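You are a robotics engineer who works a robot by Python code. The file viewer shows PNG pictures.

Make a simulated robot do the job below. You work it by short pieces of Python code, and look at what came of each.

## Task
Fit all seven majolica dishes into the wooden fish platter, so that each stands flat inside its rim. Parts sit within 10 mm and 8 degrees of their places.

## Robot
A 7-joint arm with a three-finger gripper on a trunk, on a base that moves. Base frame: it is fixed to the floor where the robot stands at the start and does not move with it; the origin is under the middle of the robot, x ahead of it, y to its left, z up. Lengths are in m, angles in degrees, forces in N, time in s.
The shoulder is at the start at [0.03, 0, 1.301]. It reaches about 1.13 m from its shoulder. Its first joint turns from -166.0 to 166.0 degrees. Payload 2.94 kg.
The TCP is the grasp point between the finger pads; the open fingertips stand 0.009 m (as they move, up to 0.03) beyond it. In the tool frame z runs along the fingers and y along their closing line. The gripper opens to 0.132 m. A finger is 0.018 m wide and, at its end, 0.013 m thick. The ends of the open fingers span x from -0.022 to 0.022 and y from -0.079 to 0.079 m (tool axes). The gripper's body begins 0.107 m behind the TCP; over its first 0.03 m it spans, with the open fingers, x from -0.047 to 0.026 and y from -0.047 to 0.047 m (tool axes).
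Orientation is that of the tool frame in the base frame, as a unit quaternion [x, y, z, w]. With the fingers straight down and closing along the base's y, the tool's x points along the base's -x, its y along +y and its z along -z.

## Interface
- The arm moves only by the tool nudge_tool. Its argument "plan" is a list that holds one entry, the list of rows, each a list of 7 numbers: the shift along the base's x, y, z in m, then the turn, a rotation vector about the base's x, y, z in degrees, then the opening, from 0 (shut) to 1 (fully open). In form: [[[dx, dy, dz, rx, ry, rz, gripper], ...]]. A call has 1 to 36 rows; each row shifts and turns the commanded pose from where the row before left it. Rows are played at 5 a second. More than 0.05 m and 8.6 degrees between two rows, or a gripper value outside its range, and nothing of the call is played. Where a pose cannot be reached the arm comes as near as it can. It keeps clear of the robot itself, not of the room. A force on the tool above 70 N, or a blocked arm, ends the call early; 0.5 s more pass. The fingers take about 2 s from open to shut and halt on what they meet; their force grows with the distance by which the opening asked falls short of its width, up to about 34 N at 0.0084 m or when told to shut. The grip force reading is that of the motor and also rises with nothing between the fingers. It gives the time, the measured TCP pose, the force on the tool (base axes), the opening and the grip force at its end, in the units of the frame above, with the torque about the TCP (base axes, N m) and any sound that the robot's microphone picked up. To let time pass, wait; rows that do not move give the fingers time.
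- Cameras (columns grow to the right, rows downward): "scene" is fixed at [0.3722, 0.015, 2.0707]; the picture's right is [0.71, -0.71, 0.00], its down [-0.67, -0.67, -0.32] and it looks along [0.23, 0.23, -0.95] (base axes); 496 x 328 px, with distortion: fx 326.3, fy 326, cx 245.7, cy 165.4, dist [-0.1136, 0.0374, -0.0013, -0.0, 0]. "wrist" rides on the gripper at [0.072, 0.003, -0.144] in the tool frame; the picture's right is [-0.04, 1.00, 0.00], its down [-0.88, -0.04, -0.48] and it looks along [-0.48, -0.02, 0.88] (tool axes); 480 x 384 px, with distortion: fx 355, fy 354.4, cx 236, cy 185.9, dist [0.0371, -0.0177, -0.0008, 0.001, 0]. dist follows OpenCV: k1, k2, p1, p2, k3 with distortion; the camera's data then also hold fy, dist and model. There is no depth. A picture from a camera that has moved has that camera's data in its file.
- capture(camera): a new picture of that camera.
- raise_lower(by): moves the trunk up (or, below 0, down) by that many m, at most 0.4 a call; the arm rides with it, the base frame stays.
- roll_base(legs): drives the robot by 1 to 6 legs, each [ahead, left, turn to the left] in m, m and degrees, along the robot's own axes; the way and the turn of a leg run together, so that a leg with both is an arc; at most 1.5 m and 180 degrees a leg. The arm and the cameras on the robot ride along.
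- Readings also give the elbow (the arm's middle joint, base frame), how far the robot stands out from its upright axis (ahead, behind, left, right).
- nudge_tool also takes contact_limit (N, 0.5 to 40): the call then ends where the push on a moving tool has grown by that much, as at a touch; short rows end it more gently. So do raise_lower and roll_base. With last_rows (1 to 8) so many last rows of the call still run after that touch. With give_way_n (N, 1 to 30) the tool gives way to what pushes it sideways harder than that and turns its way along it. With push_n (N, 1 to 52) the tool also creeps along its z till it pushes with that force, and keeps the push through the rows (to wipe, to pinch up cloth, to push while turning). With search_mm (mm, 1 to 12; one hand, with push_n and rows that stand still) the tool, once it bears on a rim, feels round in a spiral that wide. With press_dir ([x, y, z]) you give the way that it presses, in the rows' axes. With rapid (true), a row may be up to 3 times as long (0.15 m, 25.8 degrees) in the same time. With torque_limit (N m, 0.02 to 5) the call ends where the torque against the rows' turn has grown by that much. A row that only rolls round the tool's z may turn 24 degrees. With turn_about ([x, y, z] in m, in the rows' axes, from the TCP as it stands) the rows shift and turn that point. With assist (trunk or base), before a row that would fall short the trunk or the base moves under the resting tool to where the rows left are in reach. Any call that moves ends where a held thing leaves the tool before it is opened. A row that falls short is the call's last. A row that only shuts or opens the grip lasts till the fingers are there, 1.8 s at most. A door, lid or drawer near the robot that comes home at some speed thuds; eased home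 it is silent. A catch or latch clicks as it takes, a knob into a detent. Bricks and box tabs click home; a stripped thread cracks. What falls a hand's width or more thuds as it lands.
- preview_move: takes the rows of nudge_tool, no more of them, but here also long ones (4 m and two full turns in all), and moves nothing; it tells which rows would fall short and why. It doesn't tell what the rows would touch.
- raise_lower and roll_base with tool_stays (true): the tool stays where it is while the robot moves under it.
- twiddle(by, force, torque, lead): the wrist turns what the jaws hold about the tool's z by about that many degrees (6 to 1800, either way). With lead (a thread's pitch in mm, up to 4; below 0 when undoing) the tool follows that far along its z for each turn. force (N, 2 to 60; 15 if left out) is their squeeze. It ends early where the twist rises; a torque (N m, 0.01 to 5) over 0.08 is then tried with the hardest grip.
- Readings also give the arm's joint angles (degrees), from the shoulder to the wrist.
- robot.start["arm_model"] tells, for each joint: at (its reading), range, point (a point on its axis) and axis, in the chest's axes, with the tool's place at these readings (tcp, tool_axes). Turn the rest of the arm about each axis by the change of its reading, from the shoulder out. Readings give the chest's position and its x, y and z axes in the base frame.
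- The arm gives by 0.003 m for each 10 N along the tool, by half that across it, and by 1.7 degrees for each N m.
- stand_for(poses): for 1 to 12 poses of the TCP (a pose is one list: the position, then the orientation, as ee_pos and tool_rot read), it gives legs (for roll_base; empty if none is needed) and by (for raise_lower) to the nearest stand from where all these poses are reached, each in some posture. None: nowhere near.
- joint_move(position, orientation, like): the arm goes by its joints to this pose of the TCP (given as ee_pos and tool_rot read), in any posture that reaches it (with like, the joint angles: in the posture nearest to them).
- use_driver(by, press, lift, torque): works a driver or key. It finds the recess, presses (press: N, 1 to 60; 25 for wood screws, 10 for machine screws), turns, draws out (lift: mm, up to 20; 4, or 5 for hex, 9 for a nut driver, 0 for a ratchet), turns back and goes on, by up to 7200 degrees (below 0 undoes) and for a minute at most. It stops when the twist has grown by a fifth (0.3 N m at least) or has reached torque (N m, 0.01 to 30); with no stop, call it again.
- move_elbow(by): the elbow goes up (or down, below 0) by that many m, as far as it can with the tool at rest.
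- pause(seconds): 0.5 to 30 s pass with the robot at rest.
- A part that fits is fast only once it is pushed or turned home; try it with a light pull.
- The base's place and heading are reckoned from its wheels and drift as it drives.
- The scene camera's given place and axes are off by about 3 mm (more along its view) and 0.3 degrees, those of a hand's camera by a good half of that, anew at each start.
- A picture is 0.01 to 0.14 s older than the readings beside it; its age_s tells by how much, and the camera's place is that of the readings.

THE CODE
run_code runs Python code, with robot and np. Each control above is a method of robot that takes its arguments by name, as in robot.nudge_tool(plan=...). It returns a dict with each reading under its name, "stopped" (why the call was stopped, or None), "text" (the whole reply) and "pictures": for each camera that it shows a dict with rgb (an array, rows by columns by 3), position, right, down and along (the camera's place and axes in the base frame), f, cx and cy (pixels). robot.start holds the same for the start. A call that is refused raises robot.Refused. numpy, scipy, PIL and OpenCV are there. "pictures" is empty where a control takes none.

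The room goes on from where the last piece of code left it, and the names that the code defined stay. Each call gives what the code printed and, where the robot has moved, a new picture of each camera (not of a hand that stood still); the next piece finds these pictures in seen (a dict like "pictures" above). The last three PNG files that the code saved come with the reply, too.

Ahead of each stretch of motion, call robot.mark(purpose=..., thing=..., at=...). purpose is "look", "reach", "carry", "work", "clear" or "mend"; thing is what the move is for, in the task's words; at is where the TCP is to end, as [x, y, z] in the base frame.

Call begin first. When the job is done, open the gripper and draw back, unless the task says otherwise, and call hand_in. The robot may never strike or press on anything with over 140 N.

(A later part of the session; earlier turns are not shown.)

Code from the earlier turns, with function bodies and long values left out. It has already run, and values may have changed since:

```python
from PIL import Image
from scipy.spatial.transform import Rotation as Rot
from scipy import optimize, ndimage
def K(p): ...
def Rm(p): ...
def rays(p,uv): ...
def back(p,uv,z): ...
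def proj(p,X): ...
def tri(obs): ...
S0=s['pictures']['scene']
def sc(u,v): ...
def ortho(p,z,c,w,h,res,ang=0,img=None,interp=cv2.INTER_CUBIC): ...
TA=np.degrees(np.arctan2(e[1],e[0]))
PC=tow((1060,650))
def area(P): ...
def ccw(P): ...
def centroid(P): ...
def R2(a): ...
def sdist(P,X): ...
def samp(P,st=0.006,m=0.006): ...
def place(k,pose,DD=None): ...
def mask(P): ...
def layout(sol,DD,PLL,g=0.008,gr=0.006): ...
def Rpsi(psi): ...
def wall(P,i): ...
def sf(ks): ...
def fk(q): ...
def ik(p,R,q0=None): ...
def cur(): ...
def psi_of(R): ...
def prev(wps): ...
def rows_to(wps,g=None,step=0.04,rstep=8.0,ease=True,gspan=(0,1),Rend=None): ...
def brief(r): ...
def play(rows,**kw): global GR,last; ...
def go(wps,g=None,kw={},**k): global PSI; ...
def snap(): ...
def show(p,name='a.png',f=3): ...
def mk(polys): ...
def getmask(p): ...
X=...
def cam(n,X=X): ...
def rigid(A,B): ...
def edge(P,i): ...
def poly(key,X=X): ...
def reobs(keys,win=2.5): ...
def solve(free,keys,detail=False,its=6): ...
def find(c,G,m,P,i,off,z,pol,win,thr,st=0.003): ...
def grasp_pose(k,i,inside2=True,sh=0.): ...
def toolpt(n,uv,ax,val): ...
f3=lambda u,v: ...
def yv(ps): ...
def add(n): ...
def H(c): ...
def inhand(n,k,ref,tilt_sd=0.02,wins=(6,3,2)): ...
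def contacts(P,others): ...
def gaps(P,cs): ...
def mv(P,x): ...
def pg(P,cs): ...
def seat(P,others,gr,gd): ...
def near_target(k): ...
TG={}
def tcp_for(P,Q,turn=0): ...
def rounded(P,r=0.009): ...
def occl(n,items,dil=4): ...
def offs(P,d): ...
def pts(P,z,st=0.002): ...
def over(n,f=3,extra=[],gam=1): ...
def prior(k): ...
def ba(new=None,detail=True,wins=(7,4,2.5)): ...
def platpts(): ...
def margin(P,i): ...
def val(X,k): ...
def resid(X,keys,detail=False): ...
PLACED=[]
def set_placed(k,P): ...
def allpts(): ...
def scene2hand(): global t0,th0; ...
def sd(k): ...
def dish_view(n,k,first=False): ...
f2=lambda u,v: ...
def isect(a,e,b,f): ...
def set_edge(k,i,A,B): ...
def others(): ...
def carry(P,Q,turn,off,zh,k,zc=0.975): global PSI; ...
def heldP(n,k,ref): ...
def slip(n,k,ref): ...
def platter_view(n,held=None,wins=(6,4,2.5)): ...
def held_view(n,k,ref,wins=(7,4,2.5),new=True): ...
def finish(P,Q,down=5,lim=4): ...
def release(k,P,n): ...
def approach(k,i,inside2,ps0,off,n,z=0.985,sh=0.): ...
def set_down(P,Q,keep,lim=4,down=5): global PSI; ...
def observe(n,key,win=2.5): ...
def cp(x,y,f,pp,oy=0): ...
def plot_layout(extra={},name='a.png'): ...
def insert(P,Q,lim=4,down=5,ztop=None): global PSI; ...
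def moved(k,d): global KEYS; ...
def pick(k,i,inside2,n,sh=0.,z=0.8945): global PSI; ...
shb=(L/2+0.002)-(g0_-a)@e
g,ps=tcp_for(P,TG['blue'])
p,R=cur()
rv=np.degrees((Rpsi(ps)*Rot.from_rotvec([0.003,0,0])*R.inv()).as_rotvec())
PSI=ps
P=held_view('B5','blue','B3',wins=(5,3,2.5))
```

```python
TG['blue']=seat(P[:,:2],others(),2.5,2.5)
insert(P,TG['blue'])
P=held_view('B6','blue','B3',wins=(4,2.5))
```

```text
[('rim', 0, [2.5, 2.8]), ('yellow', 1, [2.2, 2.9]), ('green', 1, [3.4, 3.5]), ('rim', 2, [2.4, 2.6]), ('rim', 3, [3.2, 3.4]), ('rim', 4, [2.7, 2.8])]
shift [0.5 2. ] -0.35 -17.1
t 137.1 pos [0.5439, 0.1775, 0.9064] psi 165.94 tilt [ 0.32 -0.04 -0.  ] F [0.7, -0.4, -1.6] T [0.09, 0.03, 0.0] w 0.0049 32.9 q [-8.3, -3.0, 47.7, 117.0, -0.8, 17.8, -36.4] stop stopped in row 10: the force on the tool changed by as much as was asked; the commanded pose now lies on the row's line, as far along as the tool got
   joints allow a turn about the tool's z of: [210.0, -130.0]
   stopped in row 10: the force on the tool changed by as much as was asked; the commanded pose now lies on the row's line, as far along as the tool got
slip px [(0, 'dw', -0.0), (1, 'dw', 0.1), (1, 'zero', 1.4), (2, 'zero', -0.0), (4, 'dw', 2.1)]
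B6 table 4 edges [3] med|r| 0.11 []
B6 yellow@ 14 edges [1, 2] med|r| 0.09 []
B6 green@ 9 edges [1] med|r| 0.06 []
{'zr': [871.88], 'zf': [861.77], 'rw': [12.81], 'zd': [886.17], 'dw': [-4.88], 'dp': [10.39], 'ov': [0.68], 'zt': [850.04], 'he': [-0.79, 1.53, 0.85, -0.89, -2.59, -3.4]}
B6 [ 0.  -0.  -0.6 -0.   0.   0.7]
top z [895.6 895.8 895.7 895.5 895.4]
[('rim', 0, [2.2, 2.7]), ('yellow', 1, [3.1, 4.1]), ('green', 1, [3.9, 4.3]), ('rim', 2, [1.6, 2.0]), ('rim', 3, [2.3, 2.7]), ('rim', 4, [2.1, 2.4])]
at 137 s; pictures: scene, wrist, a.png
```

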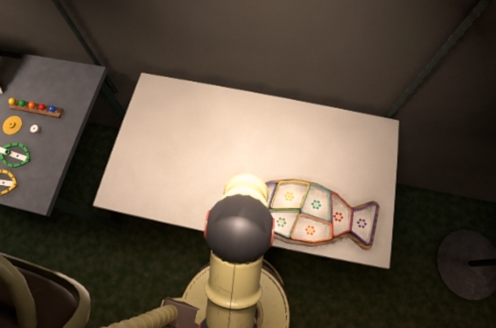

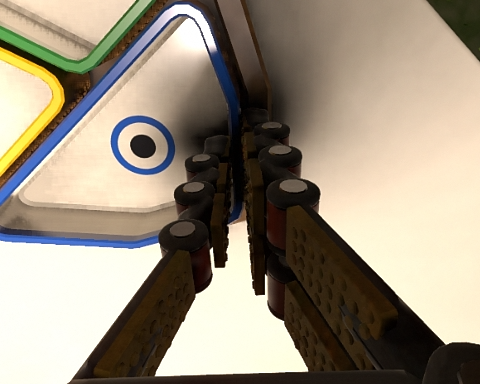

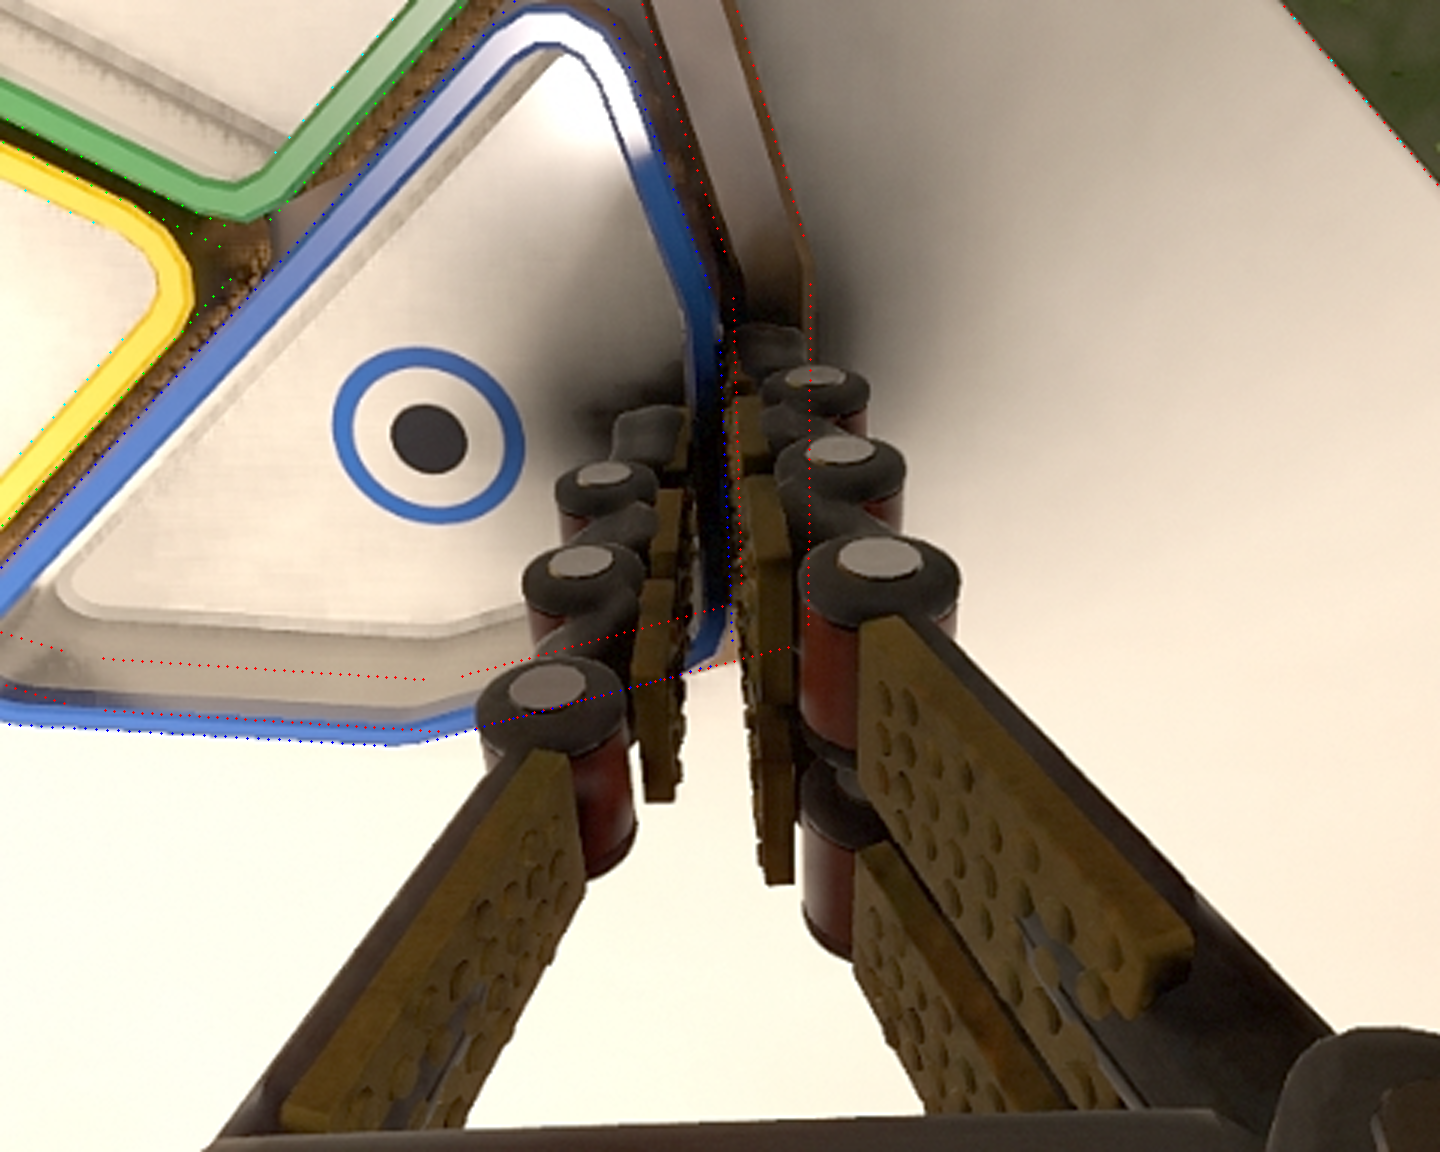

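```python
set_placed('blue',P);p,_=cur()
robot.mark(purpose="clear",thing="blue majolica dish",at=[0.55,0.225,1.14])
GR=0.25
rows=[[0,0,0,0,0,0,0.25]]+rows_to([(*p[:2],0.97,PSI),(0.55,0.225,1.14,33)],g=1.0,gspan=(0.3,0.8),step=0.03,rstep=8.4)
play(rows);PSI=33
add('F1');platter_view('F1',wins=(3,2))
Image.fromarray(over('F1',3,[(pts(poly(k+'@'),val(X,'zd+dp'),0.004),(0,0,0)) for k in PLACED])).save('a.png')
SF=robot.capture(camera='scene')['pictures']['scene']
Image.fromarray(np.vstack([ortho(q,0.873,PC,0.6,0.32,0.0005,TA)[0] for q in(S0,SF)])).save('b.png')
# even-gap layout against the present poses
ks=list(PLACED);cur_=others();CS={k:contacts(cur_[k],{a:b for a,b in cur_.items() if a!=k}) for k in ks}
def f(x):
    Q={k:mv(cur_[k],x[3*i:3*i+3]) for i,k in enumerate(ks)};r=[]
    for k in ks:
        cs=[(n,i,j,lo,hi,*((b,m) if n=='rim' else (edge(Q[n],j)[0],-edge(Q[n],j)[2]))) for n,i,j,lo,hi,b,m in CS[k]];r.append((gaps(Q[k],cs)-x[-1]).ravel())
    return np.concatenate(r)
o=optimize.least_squares(f,np.zeros(22));print('gap',o.x[-1],{k:(round(o.x[3*i],1),round(np.hypot(*o.x[3*i+1:3*i+3]),1)) for i,k in enumerate(ks)})
```

```text
t 142.5 pos [0.551, 0.2252, 1.1412] psi 33.28 tilt [ 0.15 -0.21 -0.  ] F [-0.2, -1.0, -0.6] T [0.0, 0.0, -0.01] w 0.1321 0.1 q [-13.0, -15.5, 27.9, 114.8, -0.1, 52.8, 100.4] stop None
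   joints allow a turn about the tool's z of: [70.0, -270.0]
F1 plat 85 edges [1, 2, 10, 11] med|r| 0.09 []
F1 table 62 edges [3] med|r| 0.09 []
F1 purple@ 64 edges [1, 2, 3] med|r| 0.17 []
F1 red@ 69 edges [1, 2, 3] med|r| 0.15 []
F1 orange@ 105 edges [0, 2, 3] med|r| 0.36 [(2, 'zero', 0.7)]
F1 teal@ 83 edges [2, 3, 4] med|r| 0.18 [(4, 'zero', 0.5)]
F1 yellow@ 124 edges [0, 1, 2, 3, 4] med|r| 0.37 [(0, 'zero', 0.9), (4, 'zero', 0.6)]
F1 green@ 95 edges [0, 1, 2, 3] med|r| 0.22 [(2, 'zero', 0.8)]
F1 blue@ 59 edges [0, 2, 3, 4] med|r| 0.07 []
{'zr': [871.96], 'zf': [861.84], 'rw': [12.8], 'zd': [886.29], 'dw': [-4.89], 'dp': [10.73], 'ov': [0.68], 'zt': [850.29], 'he': [-0.52, 1.39, 0.78, -0.36, -1.65, -3.48]}
F1 [ 0.5  0.2 -0.9 -1.1  1.  -2.1]
gap 1.5191121265498682 {'purple': (np.float64(-0.1), np.float64(1.3)), 'red': (np.float64(-0.5), np.float64(1.0)), 'orange': (np.float64(-0.1), np.float64(2.2)), 'teal': (np.float64(0.0), np.float64(1.6)), 'yellow': (np.float64(0.1), np.float64(3.9)), 'green': (np.float64(0.3), np.float64(4.1)), 'blue': (np.float64(-0.2), np.float64(1.7))}
at 143 s; pictures: scene, wrist, a.png, b.png
```

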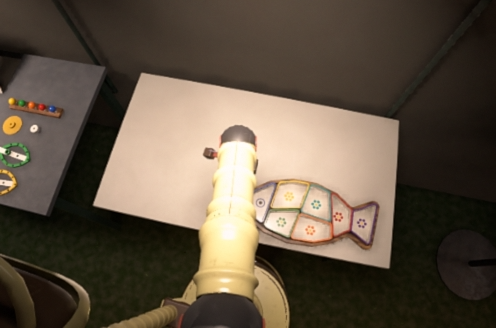

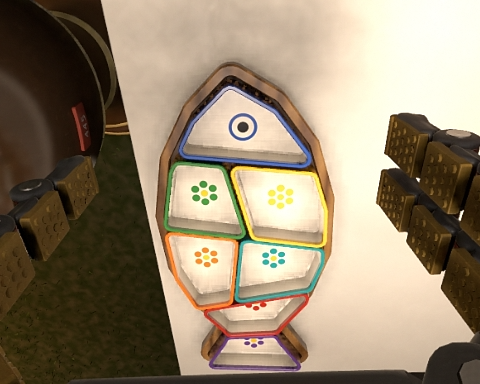

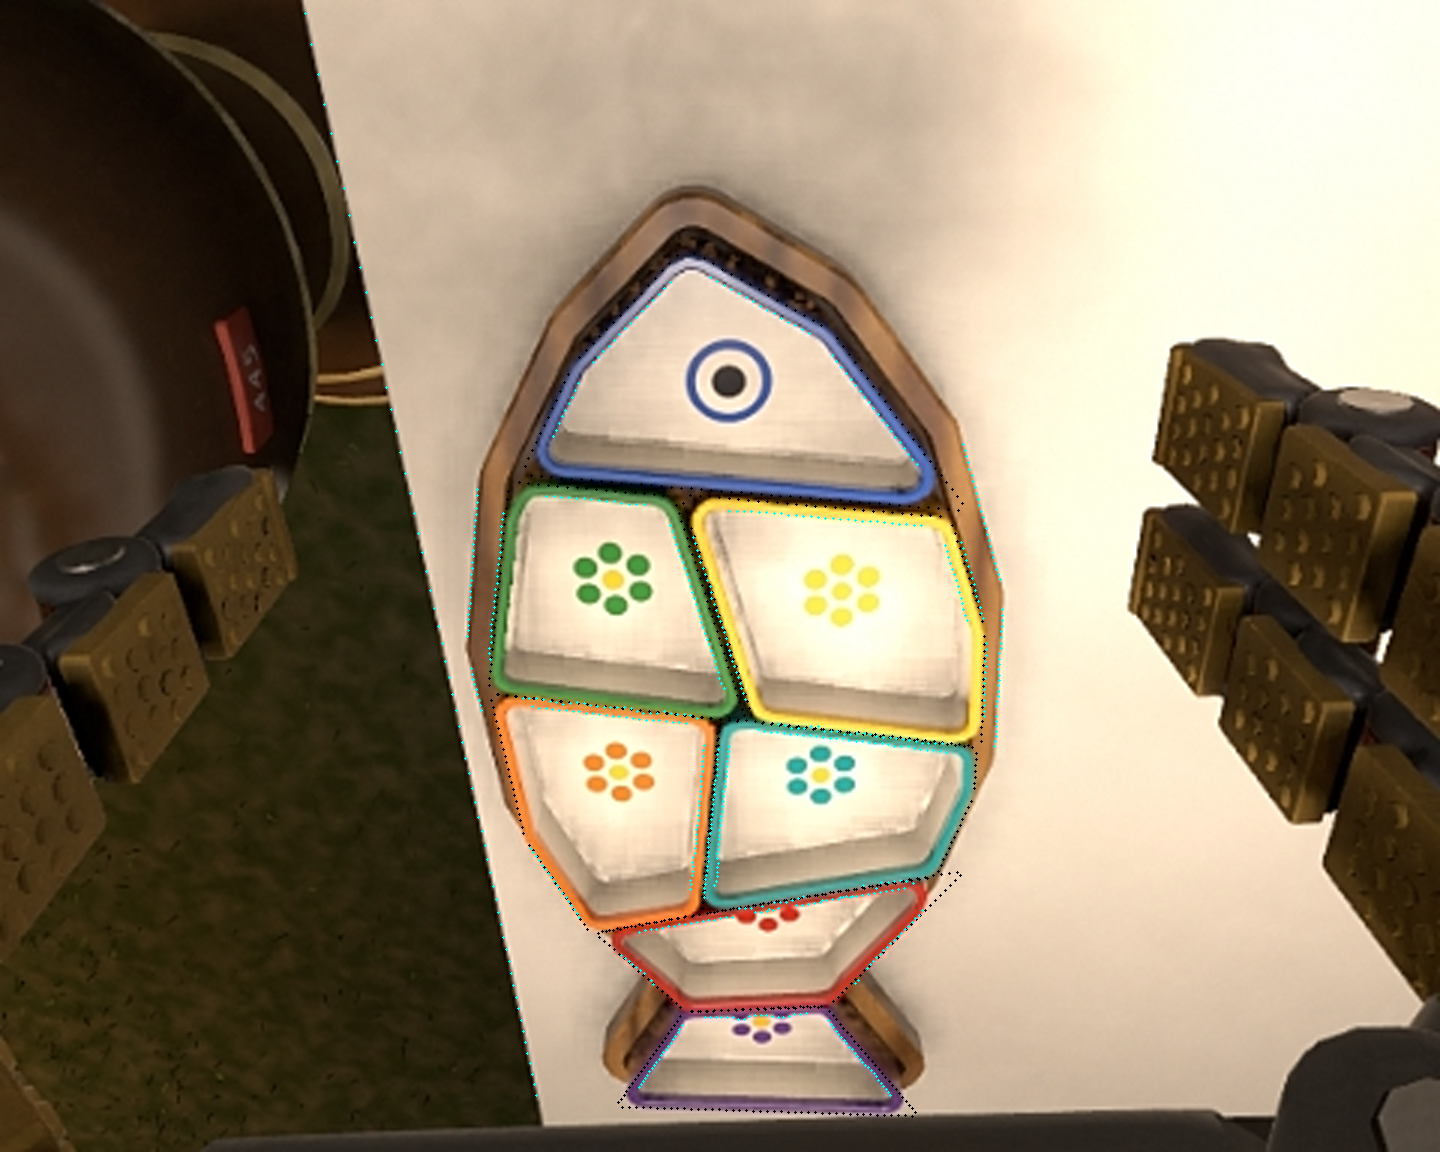

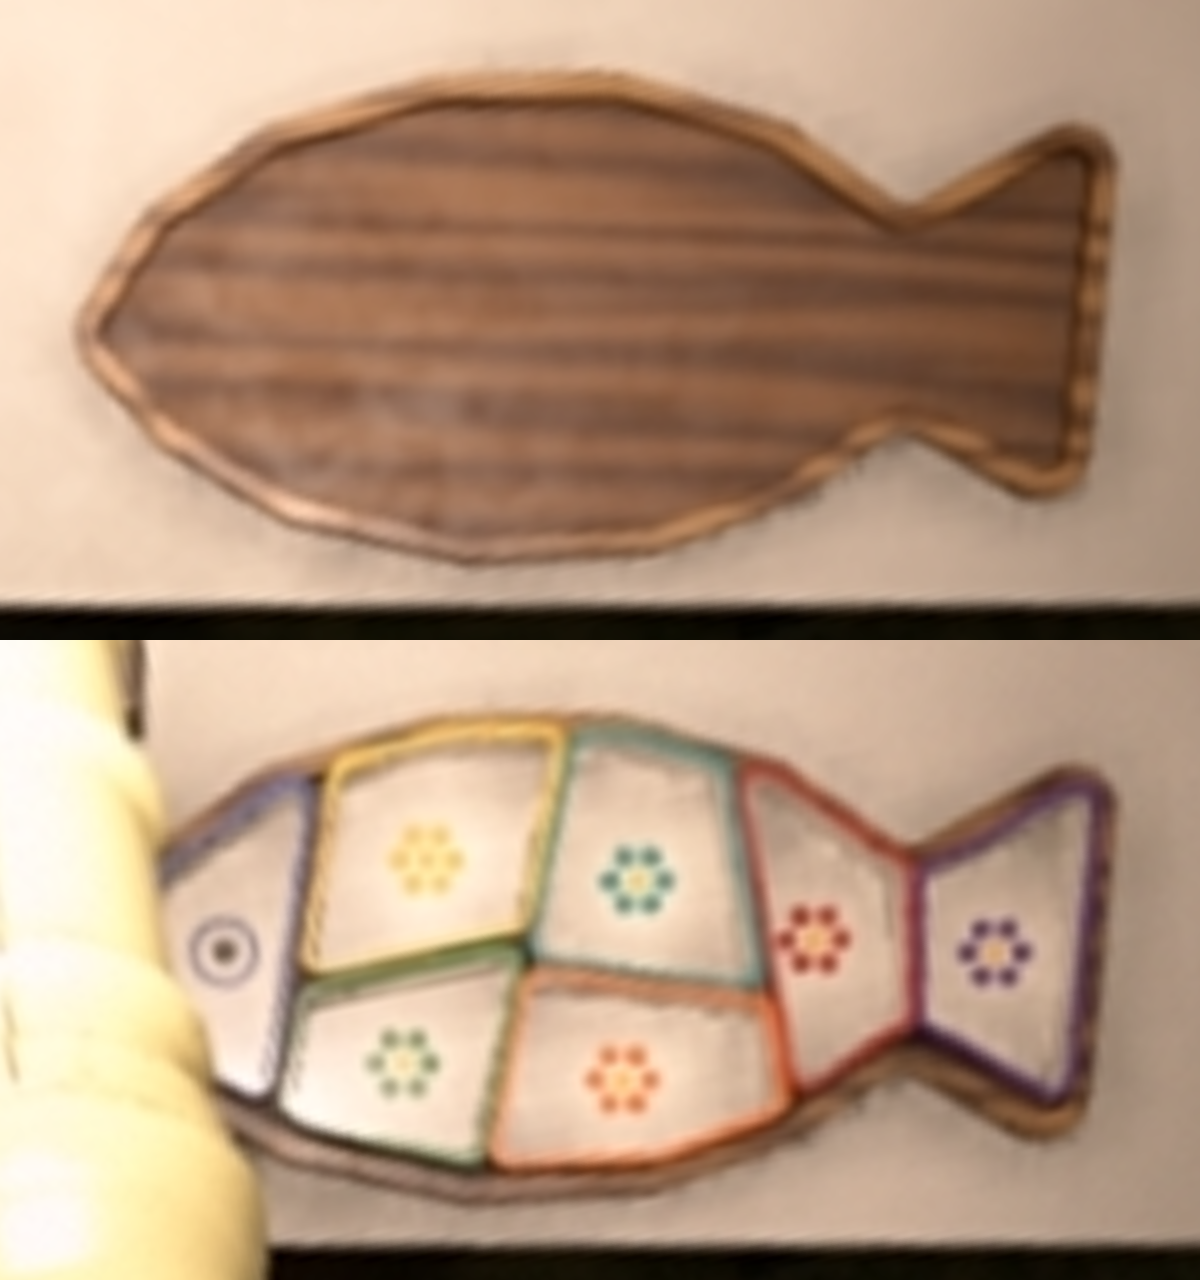

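Request:
hand_in()

```text
Handed in.
```

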